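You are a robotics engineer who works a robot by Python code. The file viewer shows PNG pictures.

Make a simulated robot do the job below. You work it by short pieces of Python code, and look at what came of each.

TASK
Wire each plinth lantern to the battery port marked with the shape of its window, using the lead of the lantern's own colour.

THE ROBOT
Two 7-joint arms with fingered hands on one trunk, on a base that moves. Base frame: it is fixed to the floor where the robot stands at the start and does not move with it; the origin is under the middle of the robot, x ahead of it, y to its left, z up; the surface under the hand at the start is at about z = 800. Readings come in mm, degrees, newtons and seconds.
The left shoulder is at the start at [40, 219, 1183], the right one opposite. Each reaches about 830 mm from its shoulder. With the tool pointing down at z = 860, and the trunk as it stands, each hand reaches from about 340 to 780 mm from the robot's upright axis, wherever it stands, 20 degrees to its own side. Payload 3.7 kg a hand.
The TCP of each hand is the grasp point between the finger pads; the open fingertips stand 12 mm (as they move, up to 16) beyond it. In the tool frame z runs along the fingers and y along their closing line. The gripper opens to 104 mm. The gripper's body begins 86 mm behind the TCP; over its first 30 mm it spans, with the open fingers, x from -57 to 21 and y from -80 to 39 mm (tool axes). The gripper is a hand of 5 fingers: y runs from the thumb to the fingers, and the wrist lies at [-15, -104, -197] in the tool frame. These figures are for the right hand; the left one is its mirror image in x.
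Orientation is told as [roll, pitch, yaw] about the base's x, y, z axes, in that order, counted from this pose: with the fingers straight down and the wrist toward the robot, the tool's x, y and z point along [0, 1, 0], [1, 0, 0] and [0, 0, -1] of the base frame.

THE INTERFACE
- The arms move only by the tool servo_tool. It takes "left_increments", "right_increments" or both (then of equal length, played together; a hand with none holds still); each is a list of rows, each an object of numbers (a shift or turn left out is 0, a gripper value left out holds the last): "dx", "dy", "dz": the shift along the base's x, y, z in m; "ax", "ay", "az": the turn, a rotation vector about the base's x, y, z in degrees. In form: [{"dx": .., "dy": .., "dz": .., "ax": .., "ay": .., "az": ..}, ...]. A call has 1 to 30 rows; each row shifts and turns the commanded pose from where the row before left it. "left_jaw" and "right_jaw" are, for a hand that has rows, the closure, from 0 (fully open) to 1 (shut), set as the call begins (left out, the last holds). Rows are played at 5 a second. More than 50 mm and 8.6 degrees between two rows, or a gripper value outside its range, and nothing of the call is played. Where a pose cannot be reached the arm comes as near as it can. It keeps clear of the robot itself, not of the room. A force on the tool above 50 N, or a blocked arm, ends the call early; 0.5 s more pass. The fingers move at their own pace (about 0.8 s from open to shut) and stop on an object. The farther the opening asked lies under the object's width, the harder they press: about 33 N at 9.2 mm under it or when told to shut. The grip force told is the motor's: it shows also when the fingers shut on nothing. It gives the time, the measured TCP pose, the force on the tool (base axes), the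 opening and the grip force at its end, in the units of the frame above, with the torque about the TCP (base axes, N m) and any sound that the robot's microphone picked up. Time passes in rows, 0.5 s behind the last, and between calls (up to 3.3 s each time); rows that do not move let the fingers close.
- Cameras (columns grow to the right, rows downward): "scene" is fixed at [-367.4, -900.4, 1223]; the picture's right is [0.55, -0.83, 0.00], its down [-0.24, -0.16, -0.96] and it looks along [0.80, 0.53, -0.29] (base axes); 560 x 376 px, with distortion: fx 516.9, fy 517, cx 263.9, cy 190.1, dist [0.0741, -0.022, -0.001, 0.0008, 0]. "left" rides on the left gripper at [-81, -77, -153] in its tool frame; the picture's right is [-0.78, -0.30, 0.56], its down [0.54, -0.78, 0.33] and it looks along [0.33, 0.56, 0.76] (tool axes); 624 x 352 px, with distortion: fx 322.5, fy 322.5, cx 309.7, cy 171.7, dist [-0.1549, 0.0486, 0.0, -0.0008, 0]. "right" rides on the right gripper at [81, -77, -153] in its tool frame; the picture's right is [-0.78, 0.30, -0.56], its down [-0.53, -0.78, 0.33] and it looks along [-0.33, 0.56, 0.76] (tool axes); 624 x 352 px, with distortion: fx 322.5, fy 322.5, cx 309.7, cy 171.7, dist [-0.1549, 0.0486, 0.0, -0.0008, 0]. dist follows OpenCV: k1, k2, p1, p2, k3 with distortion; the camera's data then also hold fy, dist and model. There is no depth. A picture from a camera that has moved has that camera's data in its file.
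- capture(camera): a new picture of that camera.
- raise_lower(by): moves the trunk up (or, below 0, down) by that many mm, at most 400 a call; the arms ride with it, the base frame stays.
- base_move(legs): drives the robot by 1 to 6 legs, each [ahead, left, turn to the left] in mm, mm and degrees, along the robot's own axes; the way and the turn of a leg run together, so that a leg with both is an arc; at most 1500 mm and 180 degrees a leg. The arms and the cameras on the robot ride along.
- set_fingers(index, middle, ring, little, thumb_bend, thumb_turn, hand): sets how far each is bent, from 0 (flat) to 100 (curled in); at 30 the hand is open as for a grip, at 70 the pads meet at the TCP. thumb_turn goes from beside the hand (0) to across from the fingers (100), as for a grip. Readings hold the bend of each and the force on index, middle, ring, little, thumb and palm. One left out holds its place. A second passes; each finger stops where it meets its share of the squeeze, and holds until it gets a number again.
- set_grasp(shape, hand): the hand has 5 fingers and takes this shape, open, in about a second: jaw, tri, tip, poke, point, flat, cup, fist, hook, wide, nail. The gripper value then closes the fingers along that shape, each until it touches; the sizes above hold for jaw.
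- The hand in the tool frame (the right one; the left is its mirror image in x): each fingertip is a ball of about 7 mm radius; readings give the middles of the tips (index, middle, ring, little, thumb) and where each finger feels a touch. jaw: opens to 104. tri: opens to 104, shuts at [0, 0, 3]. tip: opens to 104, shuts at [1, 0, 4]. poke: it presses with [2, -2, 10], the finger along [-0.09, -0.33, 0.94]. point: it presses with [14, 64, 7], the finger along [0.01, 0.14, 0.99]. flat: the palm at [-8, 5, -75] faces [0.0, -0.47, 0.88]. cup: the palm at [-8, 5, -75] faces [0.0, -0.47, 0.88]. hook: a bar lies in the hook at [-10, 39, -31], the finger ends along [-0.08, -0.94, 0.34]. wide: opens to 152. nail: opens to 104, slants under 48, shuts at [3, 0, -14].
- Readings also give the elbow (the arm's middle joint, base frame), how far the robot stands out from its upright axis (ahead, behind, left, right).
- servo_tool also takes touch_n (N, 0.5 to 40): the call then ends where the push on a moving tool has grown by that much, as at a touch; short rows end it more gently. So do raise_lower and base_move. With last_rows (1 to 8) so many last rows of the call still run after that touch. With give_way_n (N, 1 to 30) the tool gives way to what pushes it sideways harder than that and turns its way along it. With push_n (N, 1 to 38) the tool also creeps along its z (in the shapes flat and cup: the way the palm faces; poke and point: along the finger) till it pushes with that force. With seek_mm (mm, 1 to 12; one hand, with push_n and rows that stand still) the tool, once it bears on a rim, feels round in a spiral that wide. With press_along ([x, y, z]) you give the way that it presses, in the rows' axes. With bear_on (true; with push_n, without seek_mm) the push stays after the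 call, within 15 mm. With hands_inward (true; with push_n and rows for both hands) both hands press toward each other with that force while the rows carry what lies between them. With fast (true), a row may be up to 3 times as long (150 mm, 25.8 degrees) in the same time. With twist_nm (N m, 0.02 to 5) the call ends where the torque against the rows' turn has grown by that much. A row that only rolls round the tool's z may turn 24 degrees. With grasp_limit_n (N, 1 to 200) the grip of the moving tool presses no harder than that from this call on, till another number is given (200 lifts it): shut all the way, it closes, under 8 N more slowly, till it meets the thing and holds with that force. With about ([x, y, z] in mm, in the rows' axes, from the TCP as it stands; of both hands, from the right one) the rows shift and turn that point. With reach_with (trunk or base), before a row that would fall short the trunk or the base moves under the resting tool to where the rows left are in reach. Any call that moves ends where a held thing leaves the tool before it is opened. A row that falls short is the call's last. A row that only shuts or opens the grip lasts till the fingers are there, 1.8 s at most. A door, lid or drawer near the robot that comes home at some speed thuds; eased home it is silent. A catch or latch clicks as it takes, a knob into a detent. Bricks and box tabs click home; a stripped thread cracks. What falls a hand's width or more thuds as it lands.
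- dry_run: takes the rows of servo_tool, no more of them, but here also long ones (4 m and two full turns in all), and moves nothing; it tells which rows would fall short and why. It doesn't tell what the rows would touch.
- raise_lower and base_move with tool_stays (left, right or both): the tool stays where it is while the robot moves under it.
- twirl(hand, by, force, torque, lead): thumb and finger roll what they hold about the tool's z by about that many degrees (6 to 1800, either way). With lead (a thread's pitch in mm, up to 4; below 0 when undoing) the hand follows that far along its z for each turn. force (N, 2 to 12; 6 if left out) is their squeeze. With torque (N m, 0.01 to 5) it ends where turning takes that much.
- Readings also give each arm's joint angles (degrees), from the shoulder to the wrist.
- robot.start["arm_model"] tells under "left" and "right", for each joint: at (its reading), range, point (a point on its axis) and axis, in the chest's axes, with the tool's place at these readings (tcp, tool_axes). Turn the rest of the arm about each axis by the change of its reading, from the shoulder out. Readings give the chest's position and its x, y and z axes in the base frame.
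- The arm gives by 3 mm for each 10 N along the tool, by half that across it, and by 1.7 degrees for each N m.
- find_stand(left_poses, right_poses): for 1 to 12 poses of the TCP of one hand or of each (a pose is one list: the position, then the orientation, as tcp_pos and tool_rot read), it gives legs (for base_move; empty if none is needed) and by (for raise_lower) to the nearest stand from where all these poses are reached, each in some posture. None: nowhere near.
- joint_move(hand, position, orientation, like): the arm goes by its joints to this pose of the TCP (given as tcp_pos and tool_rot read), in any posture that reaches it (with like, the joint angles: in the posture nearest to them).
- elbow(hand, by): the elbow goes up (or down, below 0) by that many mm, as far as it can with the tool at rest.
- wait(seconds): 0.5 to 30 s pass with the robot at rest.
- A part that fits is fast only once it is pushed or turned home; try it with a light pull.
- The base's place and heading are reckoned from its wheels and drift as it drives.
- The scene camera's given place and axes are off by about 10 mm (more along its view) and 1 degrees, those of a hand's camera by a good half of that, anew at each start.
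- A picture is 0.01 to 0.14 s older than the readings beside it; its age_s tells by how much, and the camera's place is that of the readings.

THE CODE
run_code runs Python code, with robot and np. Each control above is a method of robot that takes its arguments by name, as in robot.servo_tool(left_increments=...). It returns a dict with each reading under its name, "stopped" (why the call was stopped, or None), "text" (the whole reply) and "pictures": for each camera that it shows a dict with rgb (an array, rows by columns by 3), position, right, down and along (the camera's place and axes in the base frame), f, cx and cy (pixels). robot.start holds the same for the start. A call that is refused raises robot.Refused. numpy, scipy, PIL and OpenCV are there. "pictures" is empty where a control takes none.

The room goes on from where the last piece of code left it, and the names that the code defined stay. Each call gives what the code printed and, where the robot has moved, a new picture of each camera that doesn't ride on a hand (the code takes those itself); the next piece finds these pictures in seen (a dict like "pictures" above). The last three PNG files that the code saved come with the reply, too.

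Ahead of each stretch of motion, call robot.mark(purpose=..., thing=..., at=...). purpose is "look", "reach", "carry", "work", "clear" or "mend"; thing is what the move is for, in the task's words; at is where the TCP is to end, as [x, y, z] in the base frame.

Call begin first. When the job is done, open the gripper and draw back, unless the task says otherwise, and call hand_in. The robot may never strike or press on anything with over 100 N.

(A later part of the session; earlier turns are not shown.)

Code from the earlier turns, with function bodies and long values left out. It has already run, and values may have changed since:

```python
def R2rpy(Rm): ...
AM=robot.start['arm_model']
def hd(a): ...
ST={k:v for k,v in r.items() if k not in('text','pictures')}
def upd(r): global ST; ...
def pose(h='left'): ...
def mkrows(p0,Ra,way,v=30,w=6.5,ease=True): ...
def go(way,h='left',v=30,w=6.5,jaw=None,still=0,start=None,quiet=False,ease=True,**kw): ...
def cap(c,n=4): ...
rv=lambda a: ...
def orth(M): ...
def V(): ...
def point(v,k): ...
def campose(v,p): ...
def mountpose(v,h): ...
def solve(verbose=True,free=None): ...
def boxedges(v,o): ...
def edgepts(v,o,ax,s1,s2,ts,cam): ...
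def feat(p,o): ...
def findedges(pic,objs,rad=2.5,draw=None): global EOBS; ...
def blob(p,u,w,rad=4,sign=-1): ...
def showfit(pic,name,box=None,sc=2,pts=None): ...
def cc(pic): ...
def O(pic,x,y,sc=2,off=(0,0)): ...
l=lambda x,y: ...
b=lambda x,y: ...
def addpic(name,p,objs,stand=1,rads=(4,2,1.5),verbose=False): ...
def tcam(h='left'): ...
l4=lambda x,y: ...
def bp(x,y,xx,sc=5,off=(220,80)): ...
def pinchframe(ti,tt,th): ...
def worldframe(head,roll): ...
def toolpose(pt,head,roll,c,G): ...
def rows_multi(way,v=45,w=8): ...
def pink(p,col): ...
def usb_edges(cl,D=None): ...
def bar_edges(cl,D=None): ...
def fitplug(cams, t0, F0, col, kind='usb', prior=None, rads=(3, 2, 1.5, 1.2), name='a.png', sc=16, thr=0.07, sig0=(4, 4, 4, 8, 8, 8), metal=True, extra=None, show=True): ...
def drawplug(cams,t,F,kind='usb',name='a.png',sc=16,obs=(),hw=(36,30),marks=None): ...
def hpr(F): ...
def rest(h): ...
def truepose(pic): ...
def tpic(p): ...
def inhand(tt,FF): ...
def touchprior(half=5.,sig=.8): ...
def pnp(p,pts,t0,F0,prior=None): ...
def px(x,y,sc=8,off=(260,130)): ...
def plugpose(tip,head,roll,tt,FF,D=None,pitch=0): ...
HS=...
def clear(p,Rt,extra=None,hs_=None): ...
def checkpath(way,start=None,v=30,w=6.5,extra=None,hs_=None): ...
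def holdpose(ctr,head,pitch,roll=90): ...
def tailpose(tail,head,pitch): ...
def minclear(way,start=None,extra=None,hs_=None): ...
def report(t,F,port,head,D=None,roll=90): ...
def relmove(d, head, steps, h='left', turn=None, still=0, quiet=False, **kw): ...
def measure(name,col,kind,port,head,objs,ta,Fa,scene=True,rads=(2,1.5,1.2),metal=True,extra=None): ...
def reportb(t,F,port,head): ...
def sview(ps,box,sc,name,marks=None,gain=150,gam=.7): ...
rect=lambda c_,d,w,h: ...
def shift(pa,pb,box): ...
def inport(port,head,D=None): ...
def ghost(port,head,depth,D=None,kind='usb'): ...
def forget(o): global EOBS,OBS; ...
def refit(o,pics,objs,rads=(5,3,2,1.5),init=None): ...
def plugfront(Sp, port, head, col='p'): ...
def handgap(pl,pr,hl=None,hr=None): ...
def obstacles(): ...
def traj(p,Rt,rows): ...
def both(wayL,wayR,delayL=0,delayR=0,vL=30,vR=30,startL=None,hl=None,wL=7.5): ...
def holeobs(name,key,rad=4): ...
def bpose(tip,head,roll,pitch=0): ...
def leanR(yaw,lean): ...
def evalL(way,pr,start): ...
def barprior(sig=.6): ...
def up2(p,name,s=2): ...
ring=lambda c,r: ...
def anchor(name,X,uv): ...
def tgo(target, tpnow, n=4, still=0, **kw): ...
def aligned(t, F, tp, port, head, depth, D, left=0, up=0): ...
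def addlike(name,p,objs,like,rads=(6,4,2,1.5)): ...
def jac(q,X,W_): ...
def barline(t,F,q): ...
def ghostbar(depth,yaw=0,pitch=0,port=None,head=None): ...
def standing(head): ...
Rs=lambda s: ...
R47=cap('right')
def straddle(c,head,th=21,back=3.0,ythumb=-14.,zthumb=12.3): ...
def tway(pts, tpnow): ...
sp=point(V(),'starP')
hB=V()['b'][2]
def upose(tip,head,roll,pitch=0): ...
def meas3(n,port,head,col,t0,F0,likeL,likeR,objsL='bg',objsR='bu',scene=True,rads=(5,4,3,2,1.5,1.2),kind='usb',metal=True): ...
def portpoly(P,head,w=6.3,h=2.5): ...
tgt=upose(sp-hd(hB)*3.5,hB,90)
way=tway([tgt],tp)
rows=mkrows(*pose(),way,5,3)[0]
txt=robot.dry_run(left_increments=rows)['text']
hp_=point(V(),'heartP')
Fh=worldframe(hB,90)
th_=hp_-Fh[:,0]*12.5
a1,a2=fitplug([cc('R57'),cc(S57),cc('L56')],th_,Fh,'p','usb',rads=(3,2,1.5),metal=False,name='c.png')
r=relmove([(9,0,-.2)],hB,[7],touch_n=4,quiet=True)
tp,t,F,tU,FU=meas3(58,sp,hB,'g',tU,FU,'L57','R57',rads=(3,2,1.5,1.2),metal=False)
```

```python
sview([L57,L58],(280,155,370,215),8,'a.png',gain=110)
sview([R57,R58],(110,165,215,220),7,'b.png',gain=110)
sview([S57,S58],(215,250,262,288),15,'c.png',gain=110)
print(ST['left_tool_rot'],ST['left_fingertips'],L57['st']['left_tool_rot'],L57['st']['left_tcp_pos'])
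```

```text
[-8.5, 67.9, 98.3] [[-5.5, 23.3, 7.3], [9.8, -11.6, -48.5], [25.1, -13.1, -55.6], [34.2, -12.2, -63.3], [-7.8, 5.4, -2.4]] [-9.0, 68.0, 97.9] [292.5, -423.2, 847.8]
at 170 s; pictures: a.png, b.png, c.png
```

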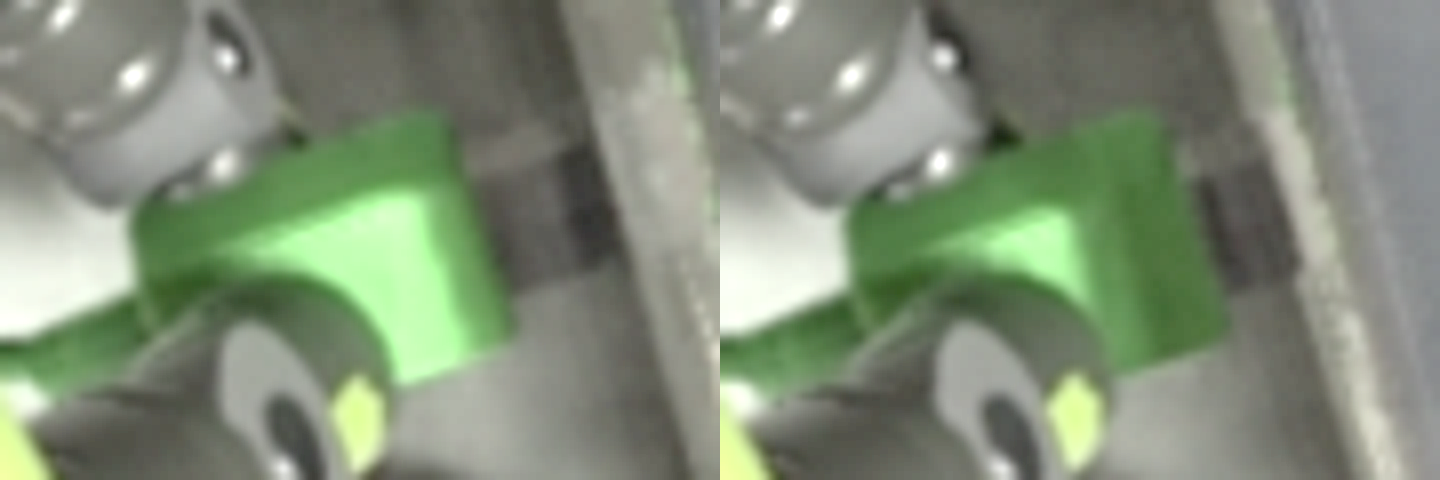

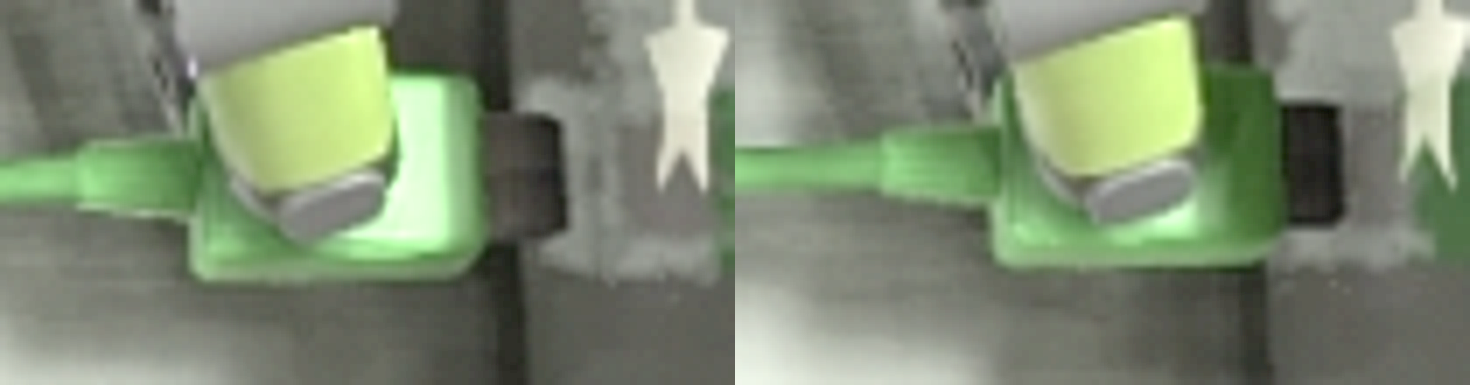

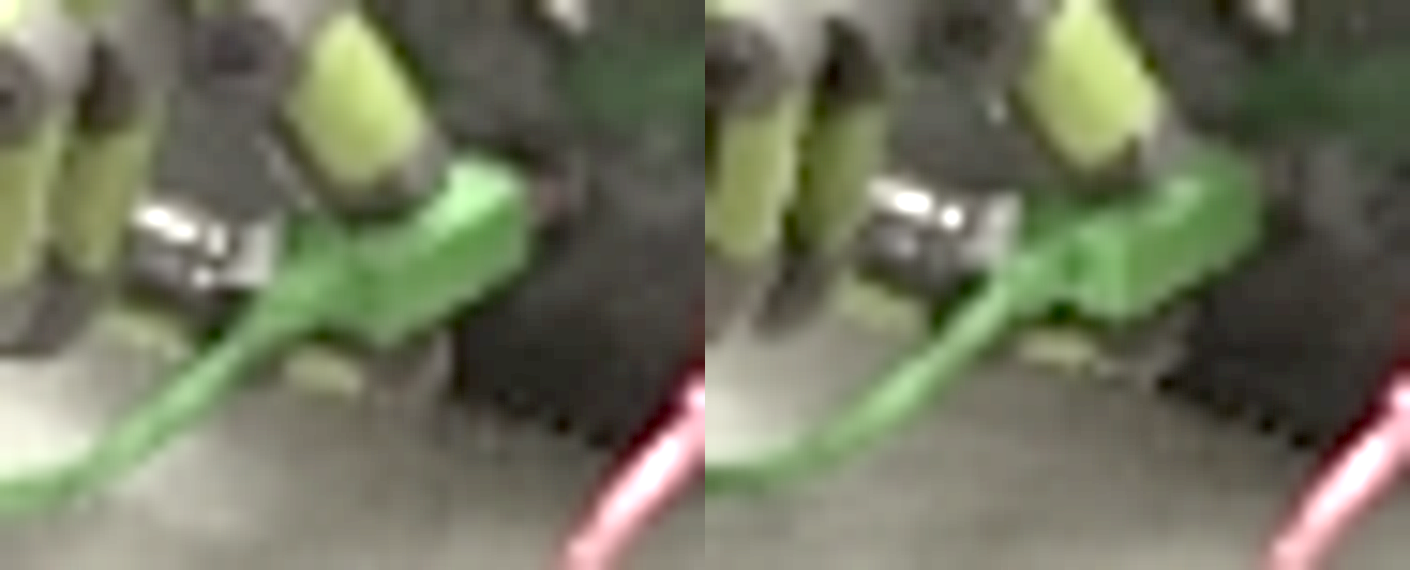

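```python
r=relmove([(3,-1,-.6),(12,-.6,0)],hB,[2,8],touch_n=13,quiet=True);print(r['stopped'],r['left_tcp_pos'],worldframe(hB,0).T@r['left_wrist_force'],r['left_finger forces'],r.get('heard'),r['left_fingertips'])
tp,t,F,tU2,FU2=meas3(59,sp,hB,'g',tU,FU,'L57','R57',rads=(4,3,2,1.5,1.2),metal=False)
sview([R58,R59],(110,165,215,220),7,'b.png',gain=110)
```

```text
None [308.7, -426.8, 846.3] [-11.6   0.3   0.3] [8.6, 0.0, 0.0, 0.0, 9.7, 0.0] None [[-6.0, 23.7, 6.4], [9.8, -11.6, -48.5], [25.1, -13.1, -55.6], [34.2, -12.2, -63.3], [-4.1, 6.6, -3.5]]
L59 [ 0.01 -0.33  0.19  0.13 -0.11  0.09] 39
R59 [-0.52  0.01  1.54  0.03 -0.07 -0.22] 59
fit [-6.9 -2.3  1.3  1.4 -7.9 16.4] sd [0.17 0.16 0.07 0.7  0.52 0.87] n 65 cost 24.8
tip rel port (in,left,up) [ 3.05  1.71 -6.38] turn about (in,left,up) [-0.6 22.7  8.2]
centre [-3.9 13.5  1.6] axis [-0.882  0.319  0.346] n [0.414 0.877 0.245]
tips in plug frame [array([ 6.8,  9.3, -0.2]), array([-3.8, -7.3,  2.2])]
touch in plug frame [array([4. , 6.2, 4.8]), array([-1.8, -3.3,  2.6])]
at 173 s; pictures: scene, a.png, b.png
```

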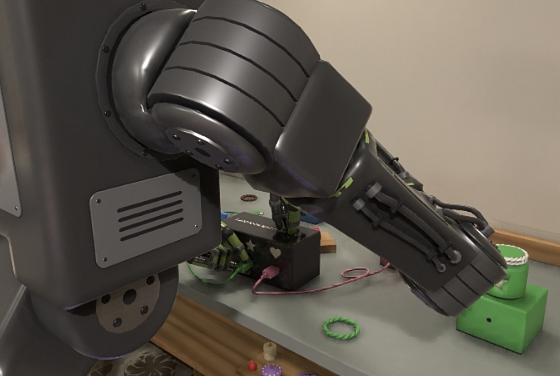

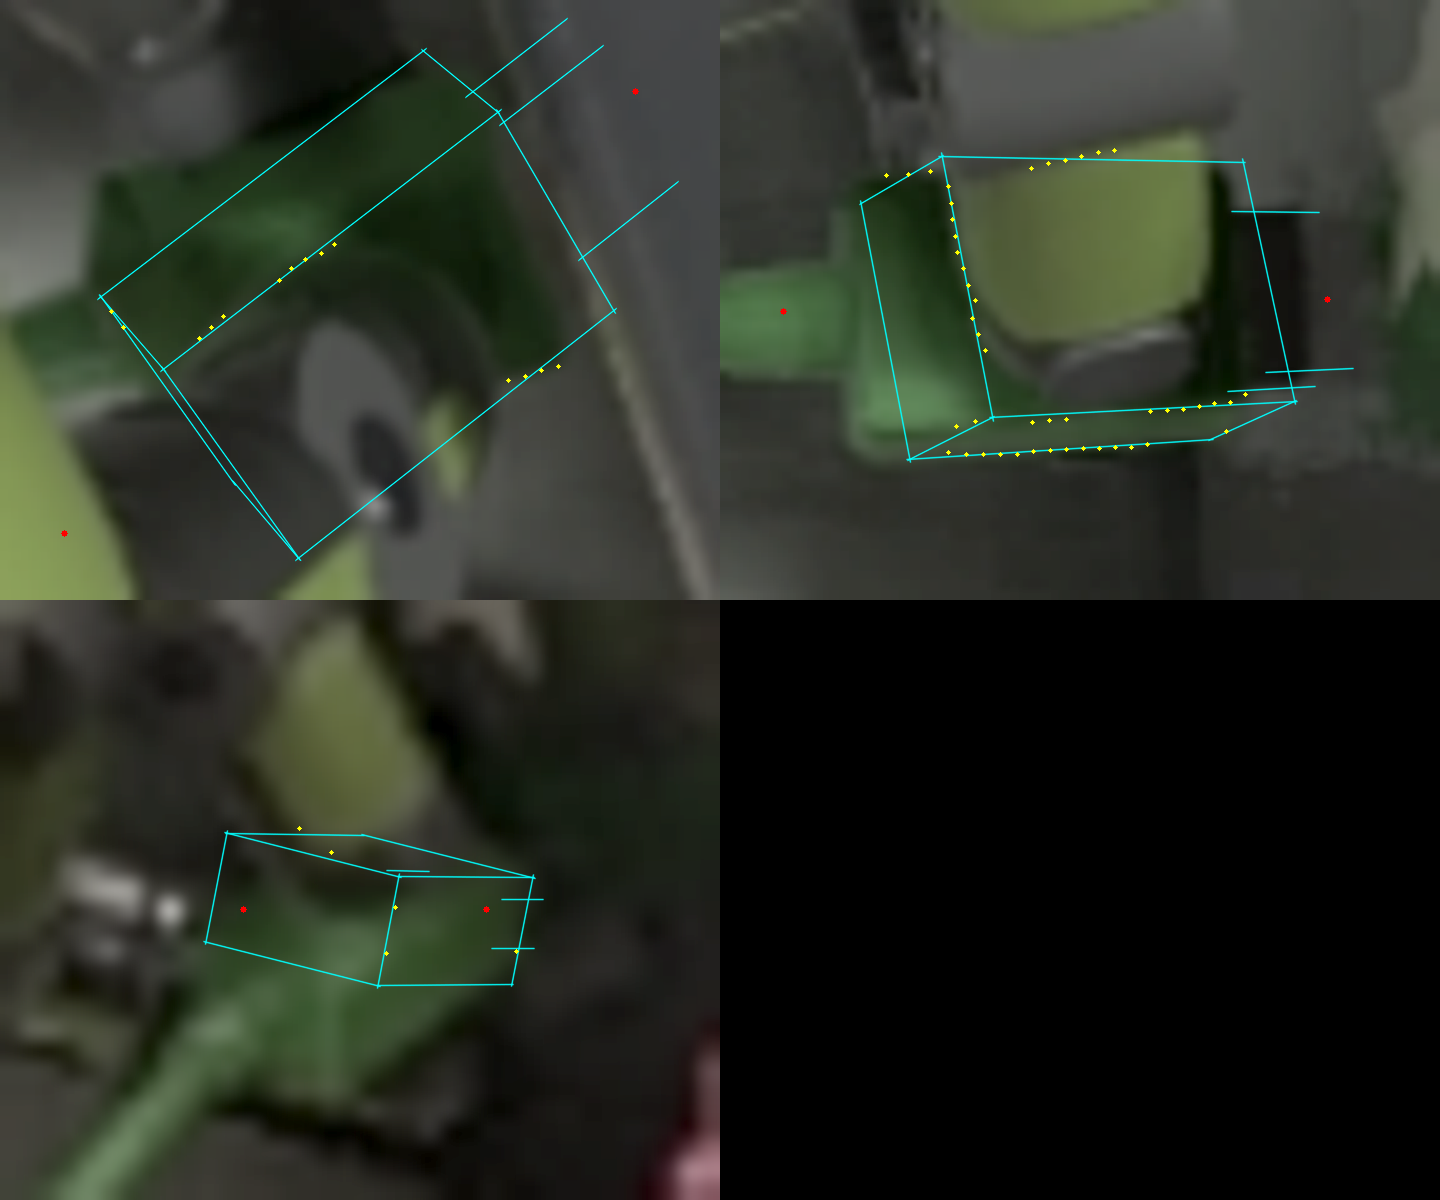

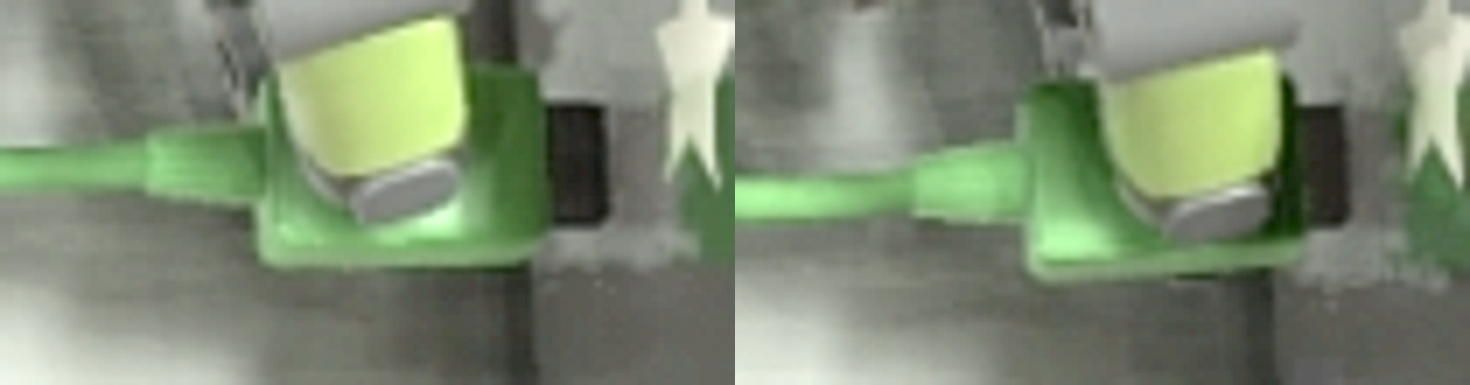

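```python
def usbline(t,F,q): return [np.array([A,B])@F.T+t for nm,A,B,sil,c0 in usb_edges(F.T@(q['position']-t)) if nm=='body']
def ghostusb(port,head,depth,yaw=0,pitch=0,roll=90):
    F=rv(-pitch*hd(head+90))@worldframe(head+yaw,roll);return port+F[:,0]*(depth-21.5),F
def gview(n,port,head,tg,Fg,gain=100):
    for c,nm,box,sc in(('L','a.png',(265,150,365,225),12),('R','b.png',(125,165,210,220),14),('S','c.png',(215,250,262,288),24)):
        p=globals()[c+str(n)];sview([p],box,sc,nm,usbline(tg,Fg,cc(p)),gain=gain)
tg,Fg=ghostusb(sp,hB,3);gview(59,sp,hB,tg,Fg)
```

```text
at 173 s; pictures: a.png, b.png, c.png
```

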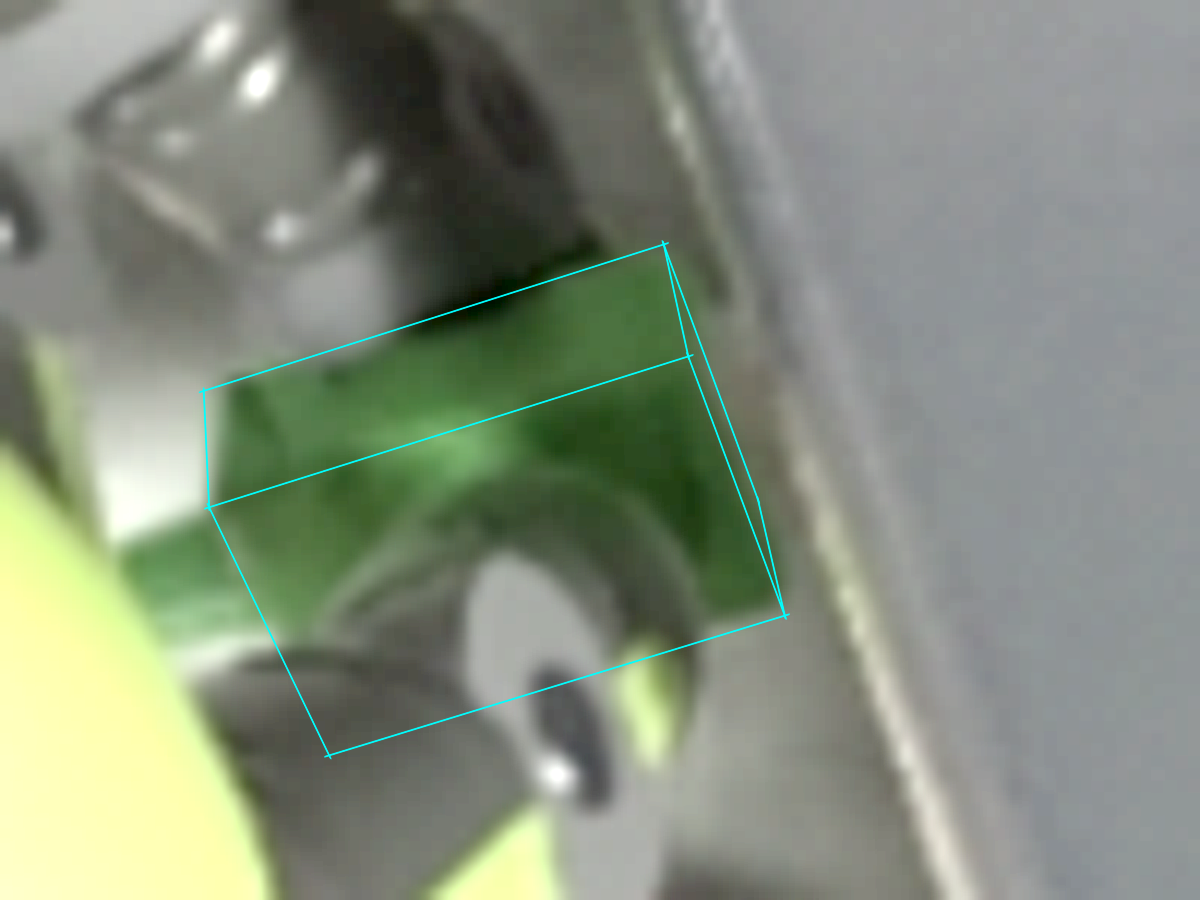

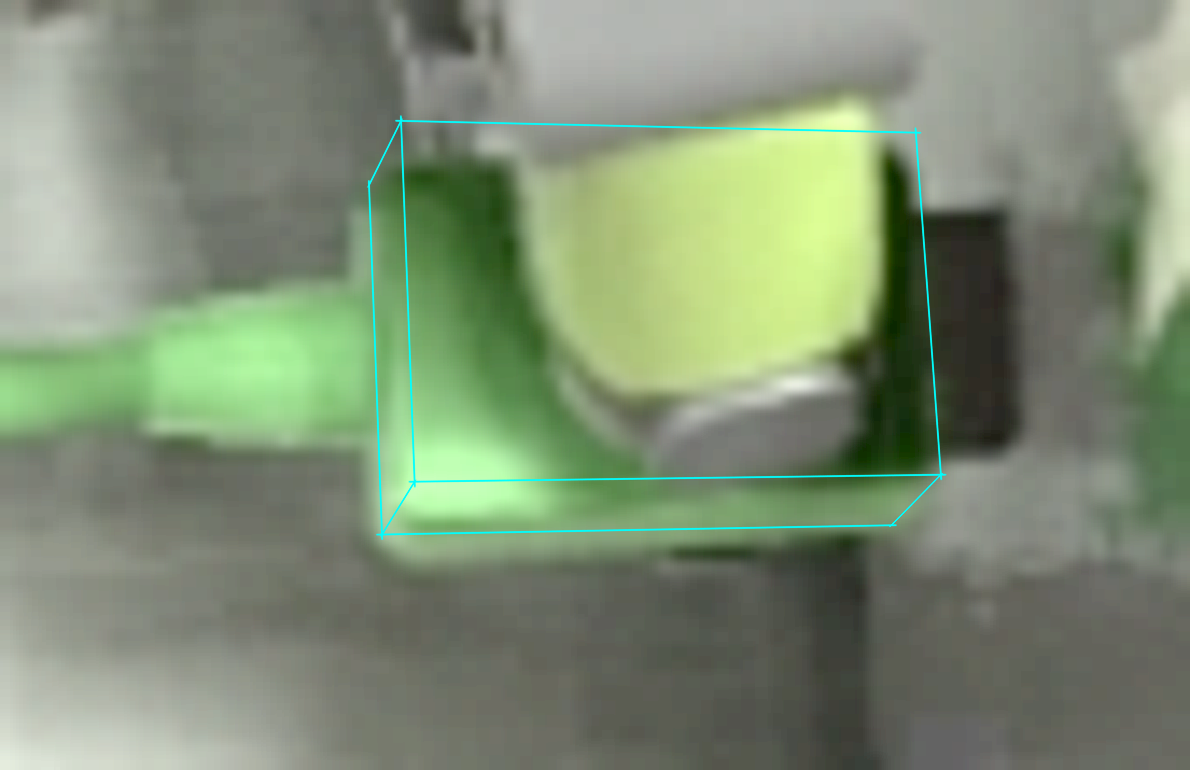

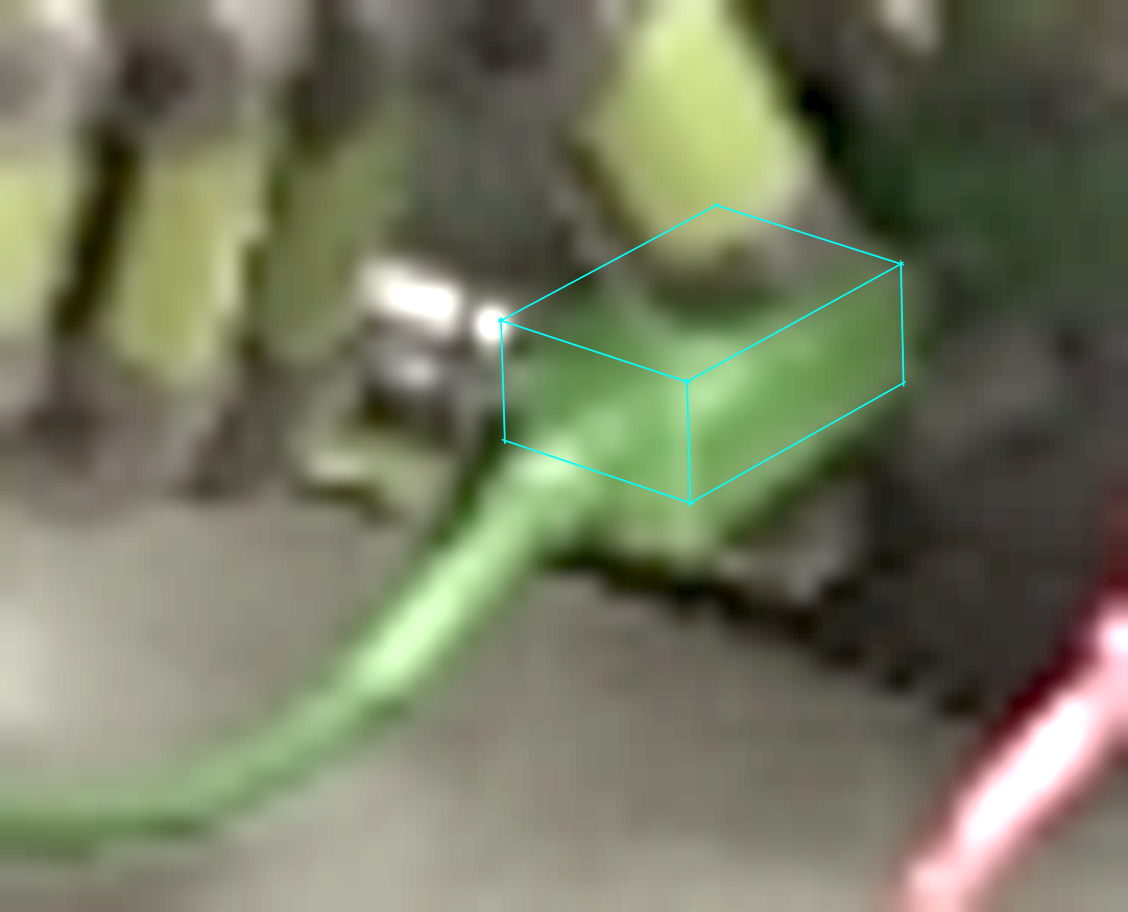

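```python
Wb=worldframe(hB,0);pin=pose()[1]@np.array([-5,15,1.5])
r=relmove([(0.5,1.2,2.8),(2.5,0,0)],hB,[3,3],turn=[(0,2.5,0),None],about=[float(x) for x in pin],quiet=True);print(r['stopped'],r['left_tcp_pos'],Wb.T@r['left_wrist_force'],r['left_finger forces'],r.get('heard'),r['left_fingertips'],r.get('left_touch'))
def snap3(n,likeL,likeR,objsL='bg',objsR='bu'):
    Lp=cap('left');Rp=cap('right');Sp=cap('scene',6);globals().update({'L%d'%n:Lp,'R%d'%n:Rp,'S%d'%n:Sp})
    addlike('L%d'%n,Lp,objsL,likeL);addlike('R%d'%n,Rp,objsR,likeR)
snap3(60,'L57','R57');tg,Fg=ghostusb(sp,hB,7);gview(60,sp,hB,tg,Fg)
```

```text
None [313.3, -426.2, 850.6] [-8.3  0.6 -0.9] [7.8, 0.0, 0.0, 0.0, 6.3, 0.1] None [[-5.6, 22.8, 5.7], [9.8, -11.6, -48.5], [25.1, -13.1, -55.6], [34.2, -12.2, -63.3], [-6.1, 6.5, -4.3]] [[-6.0, 22.2, -0.3], None, None, None, [-5.3, 11.5, -1.4]]
L60 [-1.33  0.07 -0.09  0.09  0.03  0.13] 33
R60 [-0.32 -0.02  1.49  0.02 -0.07 -0.21] 53
at 174 s; pictures: scene, a.png, b.png, c.png
```

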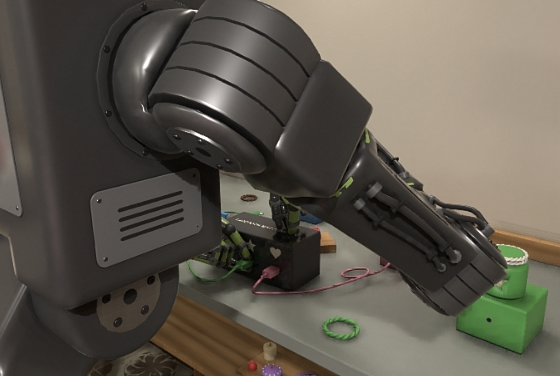

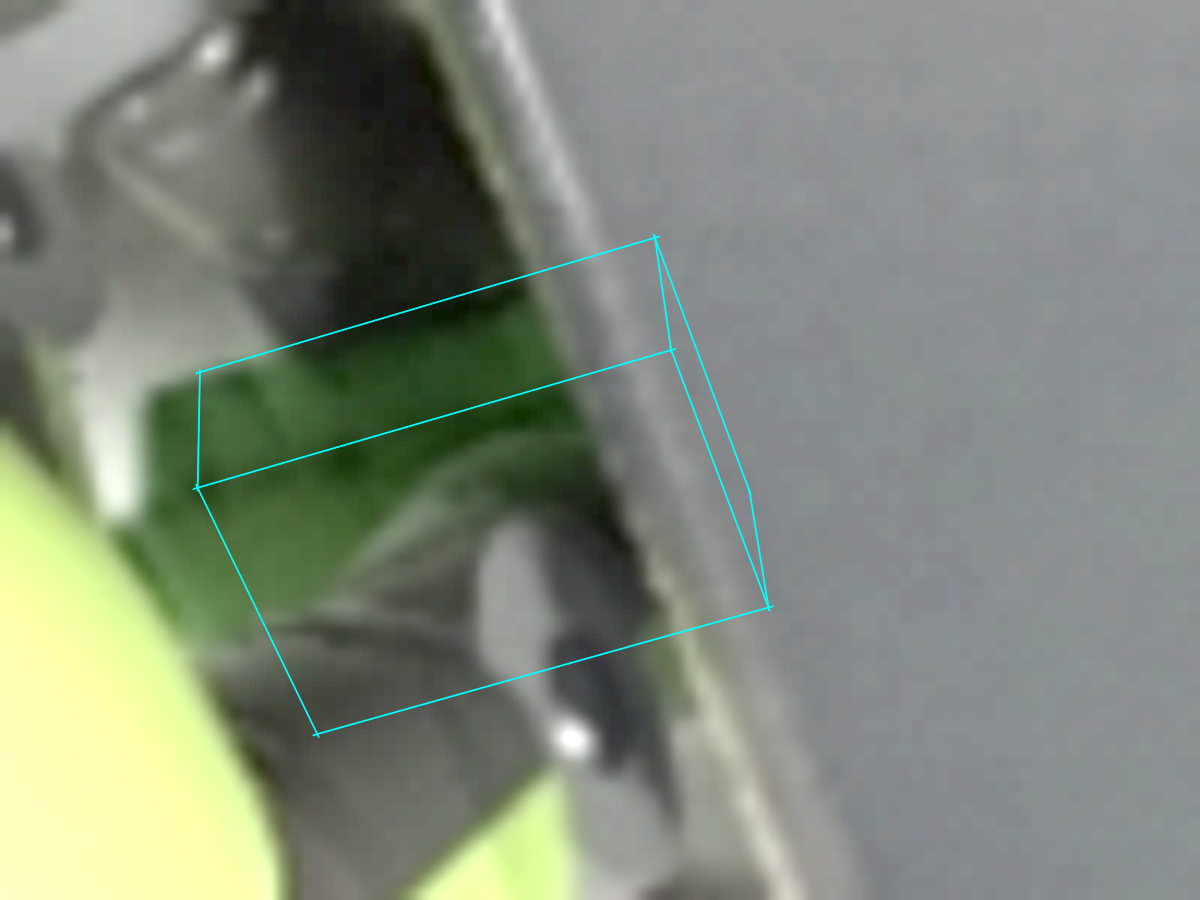

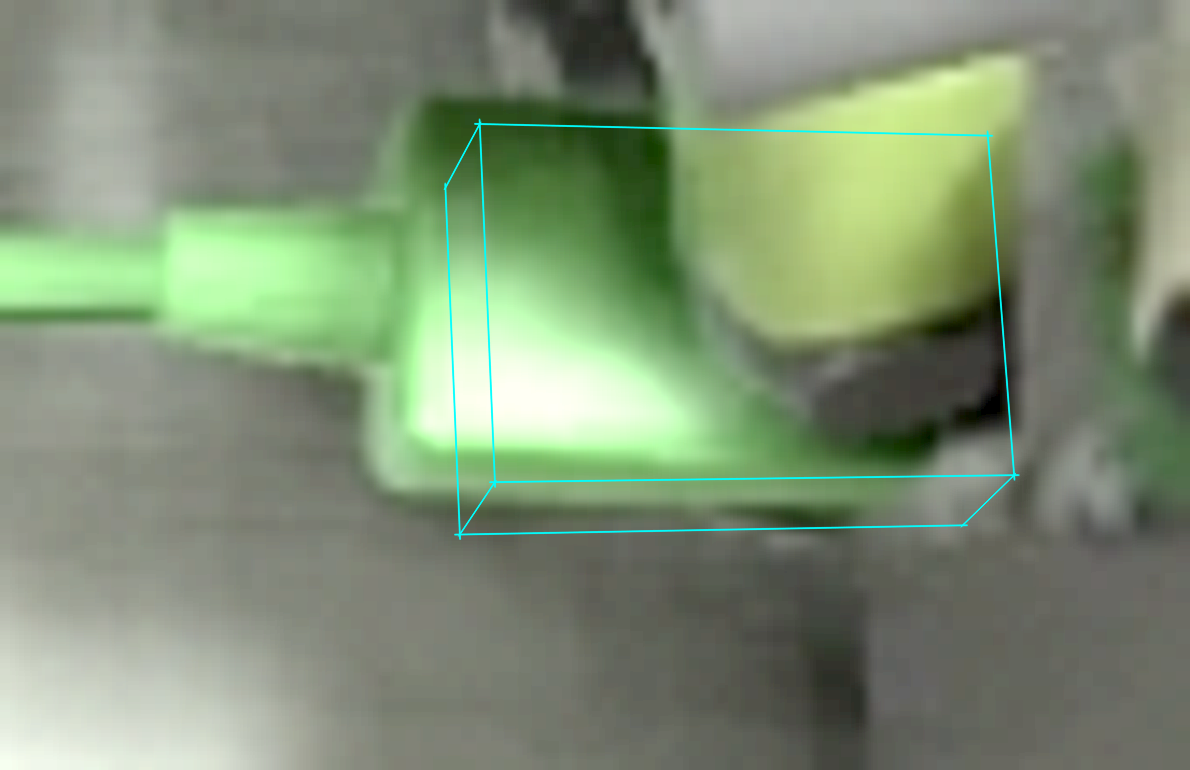

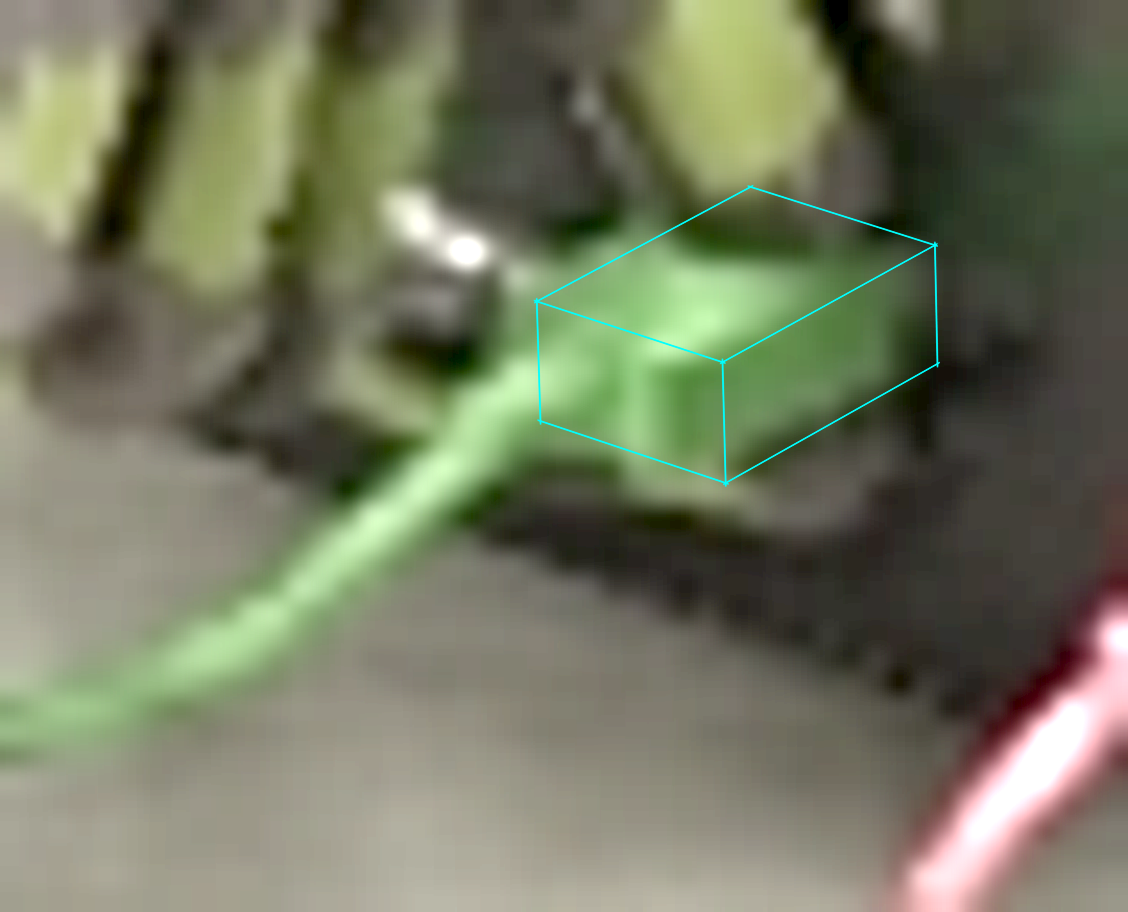

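```python
robot.mark(purpose='mend',thing='green lead, flat plug (pinch behind its body)',at=[284,-424,849])
r=relmove([(-5.5,-.5,0)],hB,[3],quiet=True);print(r['stopped'],r['left_tcp_pos'],Wb.T@r['left_wrist_force'],r['left_finger forces'],r['left_fingertips'])
r=upd(robot.set_fingers(hand='left',index=52,thumb_bend=75.5));print(r['stopped'],r['left_tcp_pos'],Wb.T@r['left_wrist_force'],r['left_bend'],r['left_finger forces'],r['left_fingertips'])
snap3(61,'L57','R60');tg,Fg=ghostusb(sp,hB,3);gview(61,sp,hB,tg,Fg)
tp=truepose('L61');print([Wb.T@(tp[0]+tp[1]@np.array(ST['left_fingertips'][i])-sp) for i in(0,4)])
```

```text
None [312.5, -427.9, 849.5] [-3.   0.2 -2. ] [8.1, 0.1, 0.0, 0.0, 5.6, 0.0] [[-6.2, 23.0, 7.0], [9.8, -11.6, -48.5], [25.1, -13.1, -55.6], [34.2, -12.2, -63.3], [-7.9, 7.4, -3.6]]
None [312.9, -426.1, 851.3] [-0.3 -0.6 -0.4] [52.0, 95.0, 96.0, 97.0, 77.0, 100.0] [0.1, 0.1, 0.1, 0.0, 0.0, 0.0] [[-5.9, 29.7, 3.7], [9.8, -11.6, -48.5], [25.1, -13.1, -55.6], [34.2, -12.2, -63.3], [-3.8, 0.7, -0.6]]
L61 [ 0.14  0.25  0.04  0.23 -0.12  0.17] 33
R61 [ 0.31  0.85  0.92  0.    0.05 -0.15] 56
[array([-11.8,   3.6, -10.6]), array([-11.7,  -4.2,  17.7])]
at 176 s; pictures: scene, a.png, b.png, c.png
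```

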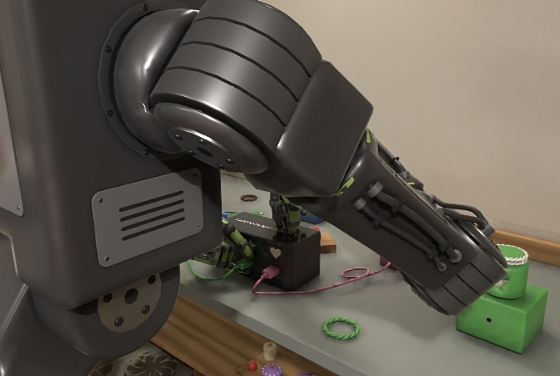

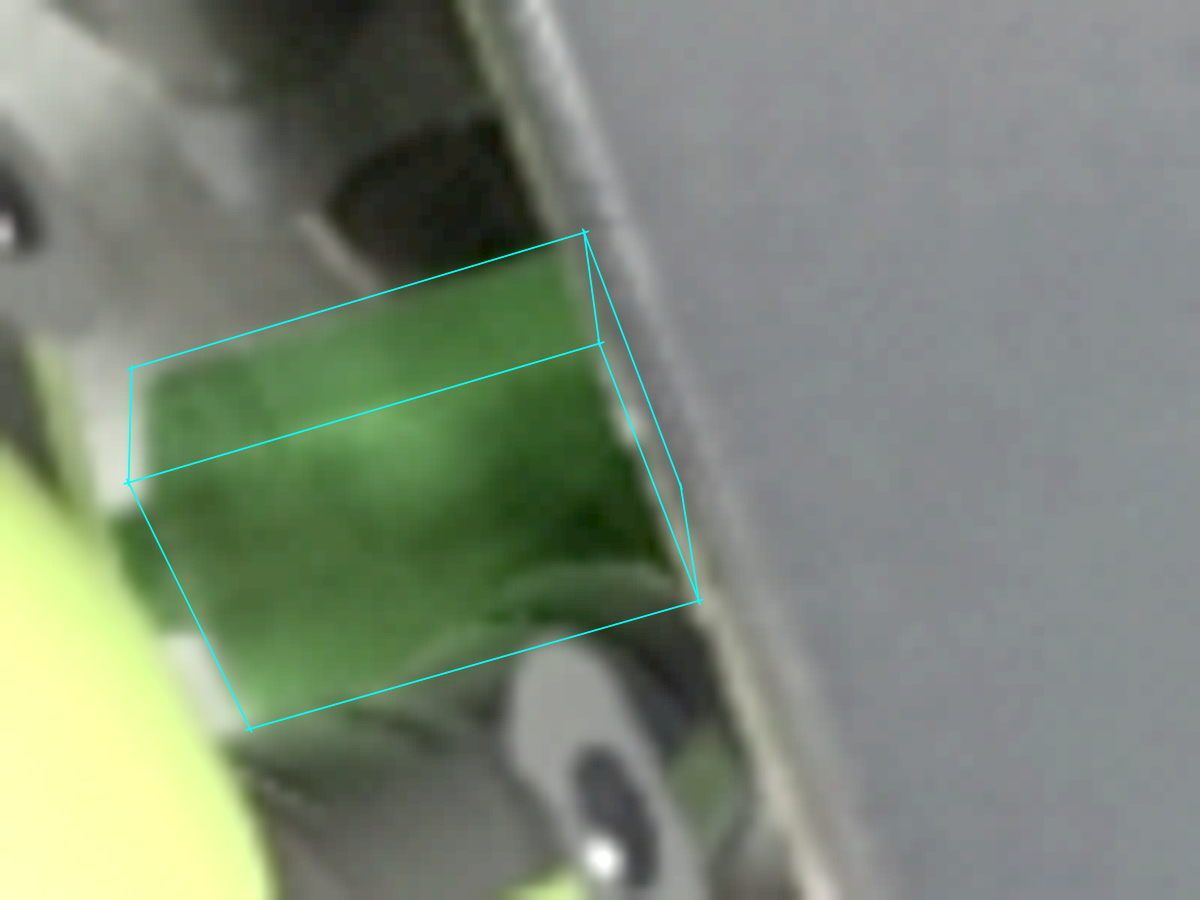

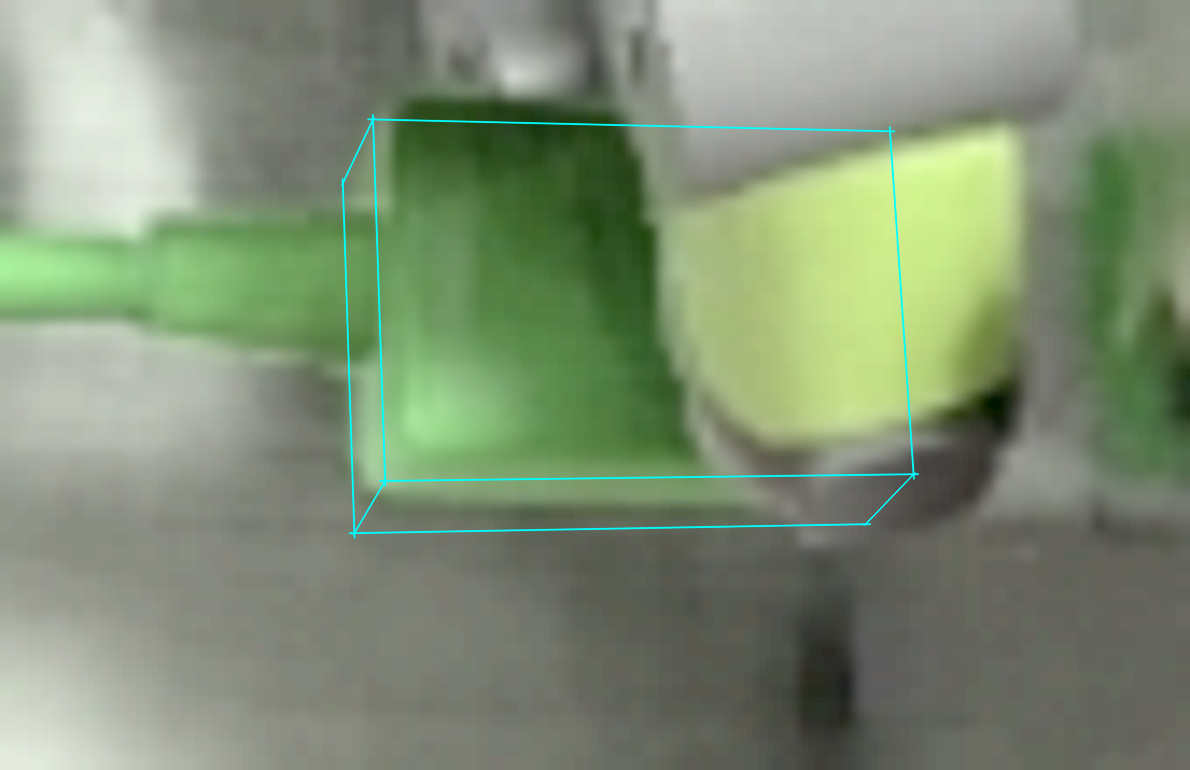

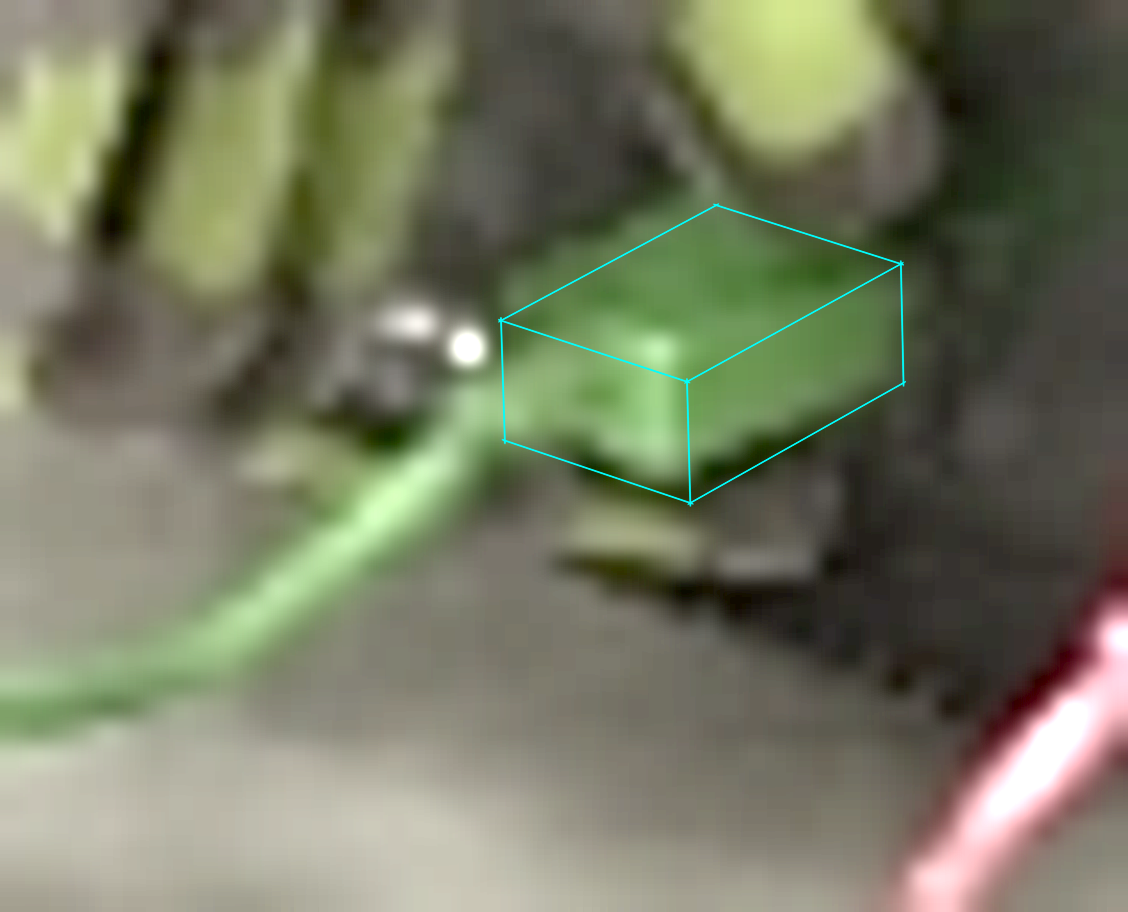

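```python
mid=Wb.T@(tp[0]+tp[1]@np.array([-6.7,13.3,1.6])-sp);print(mid,[Wb.T@(tp[0]+tp[1]@np.array(x)-sp) for x in([-6.6,20.3,6.3],[-6.8,6.3,-3.2])])
d=np.array([-37.5,1.0,0.8])-mid;print(d)
r=relmove([(-3,0,d[2]),(d[0]+3,d[1],0)],hB,[1,4],quiet=True);print(r['stopped'],r['left_tcp_pos'],r['left_tool_rot'],Wb.T@r['left_wrist_force'],r['left_finger forces'])
snap3(62,'L57','R61');gview(62,sp,hB,tg,Fg);sview([R62],(105,160,210,225),11,'b.png',usbline(tg,Fg,cc('R62')),gain=110)
tp=truepose('L62');print([Wb.T@(tp[0]+tp[1]@np.array(ST['left_fingertips'][i])-sp) for i in(0,4)],Wb.T@(tp[0]+tp[1]@np.array([-6.7,13.3,1.6])-sp))
```

```text
[-9.8 -0.4  5.3] [array([-9.2, -1.9, -3. ]), array([-10.5,   1.2,  13.6])]
[-27.7   1.4  -4.5]
None [285.8, -423.3, 847.1] [-2.6, 67.2, 103.5] [-1.1 -0.2  0.1] [0.0, 0.0, 0.0, 0.1, 0.1, 0.0]
L62 [ 0.03  0.43 -0.86  0.06  0.02  0.04] 22
R62 [ 0.11  0.82  0.97  0.02  0.06 -0.16] 64
[array([-39.7,   5.6, -15.3]), array([-39.8,  -0.3,  12.7])] [-37.7   1.7   0.6]
at 178 s; pictures: scene, a.png, c.png, b.png
```

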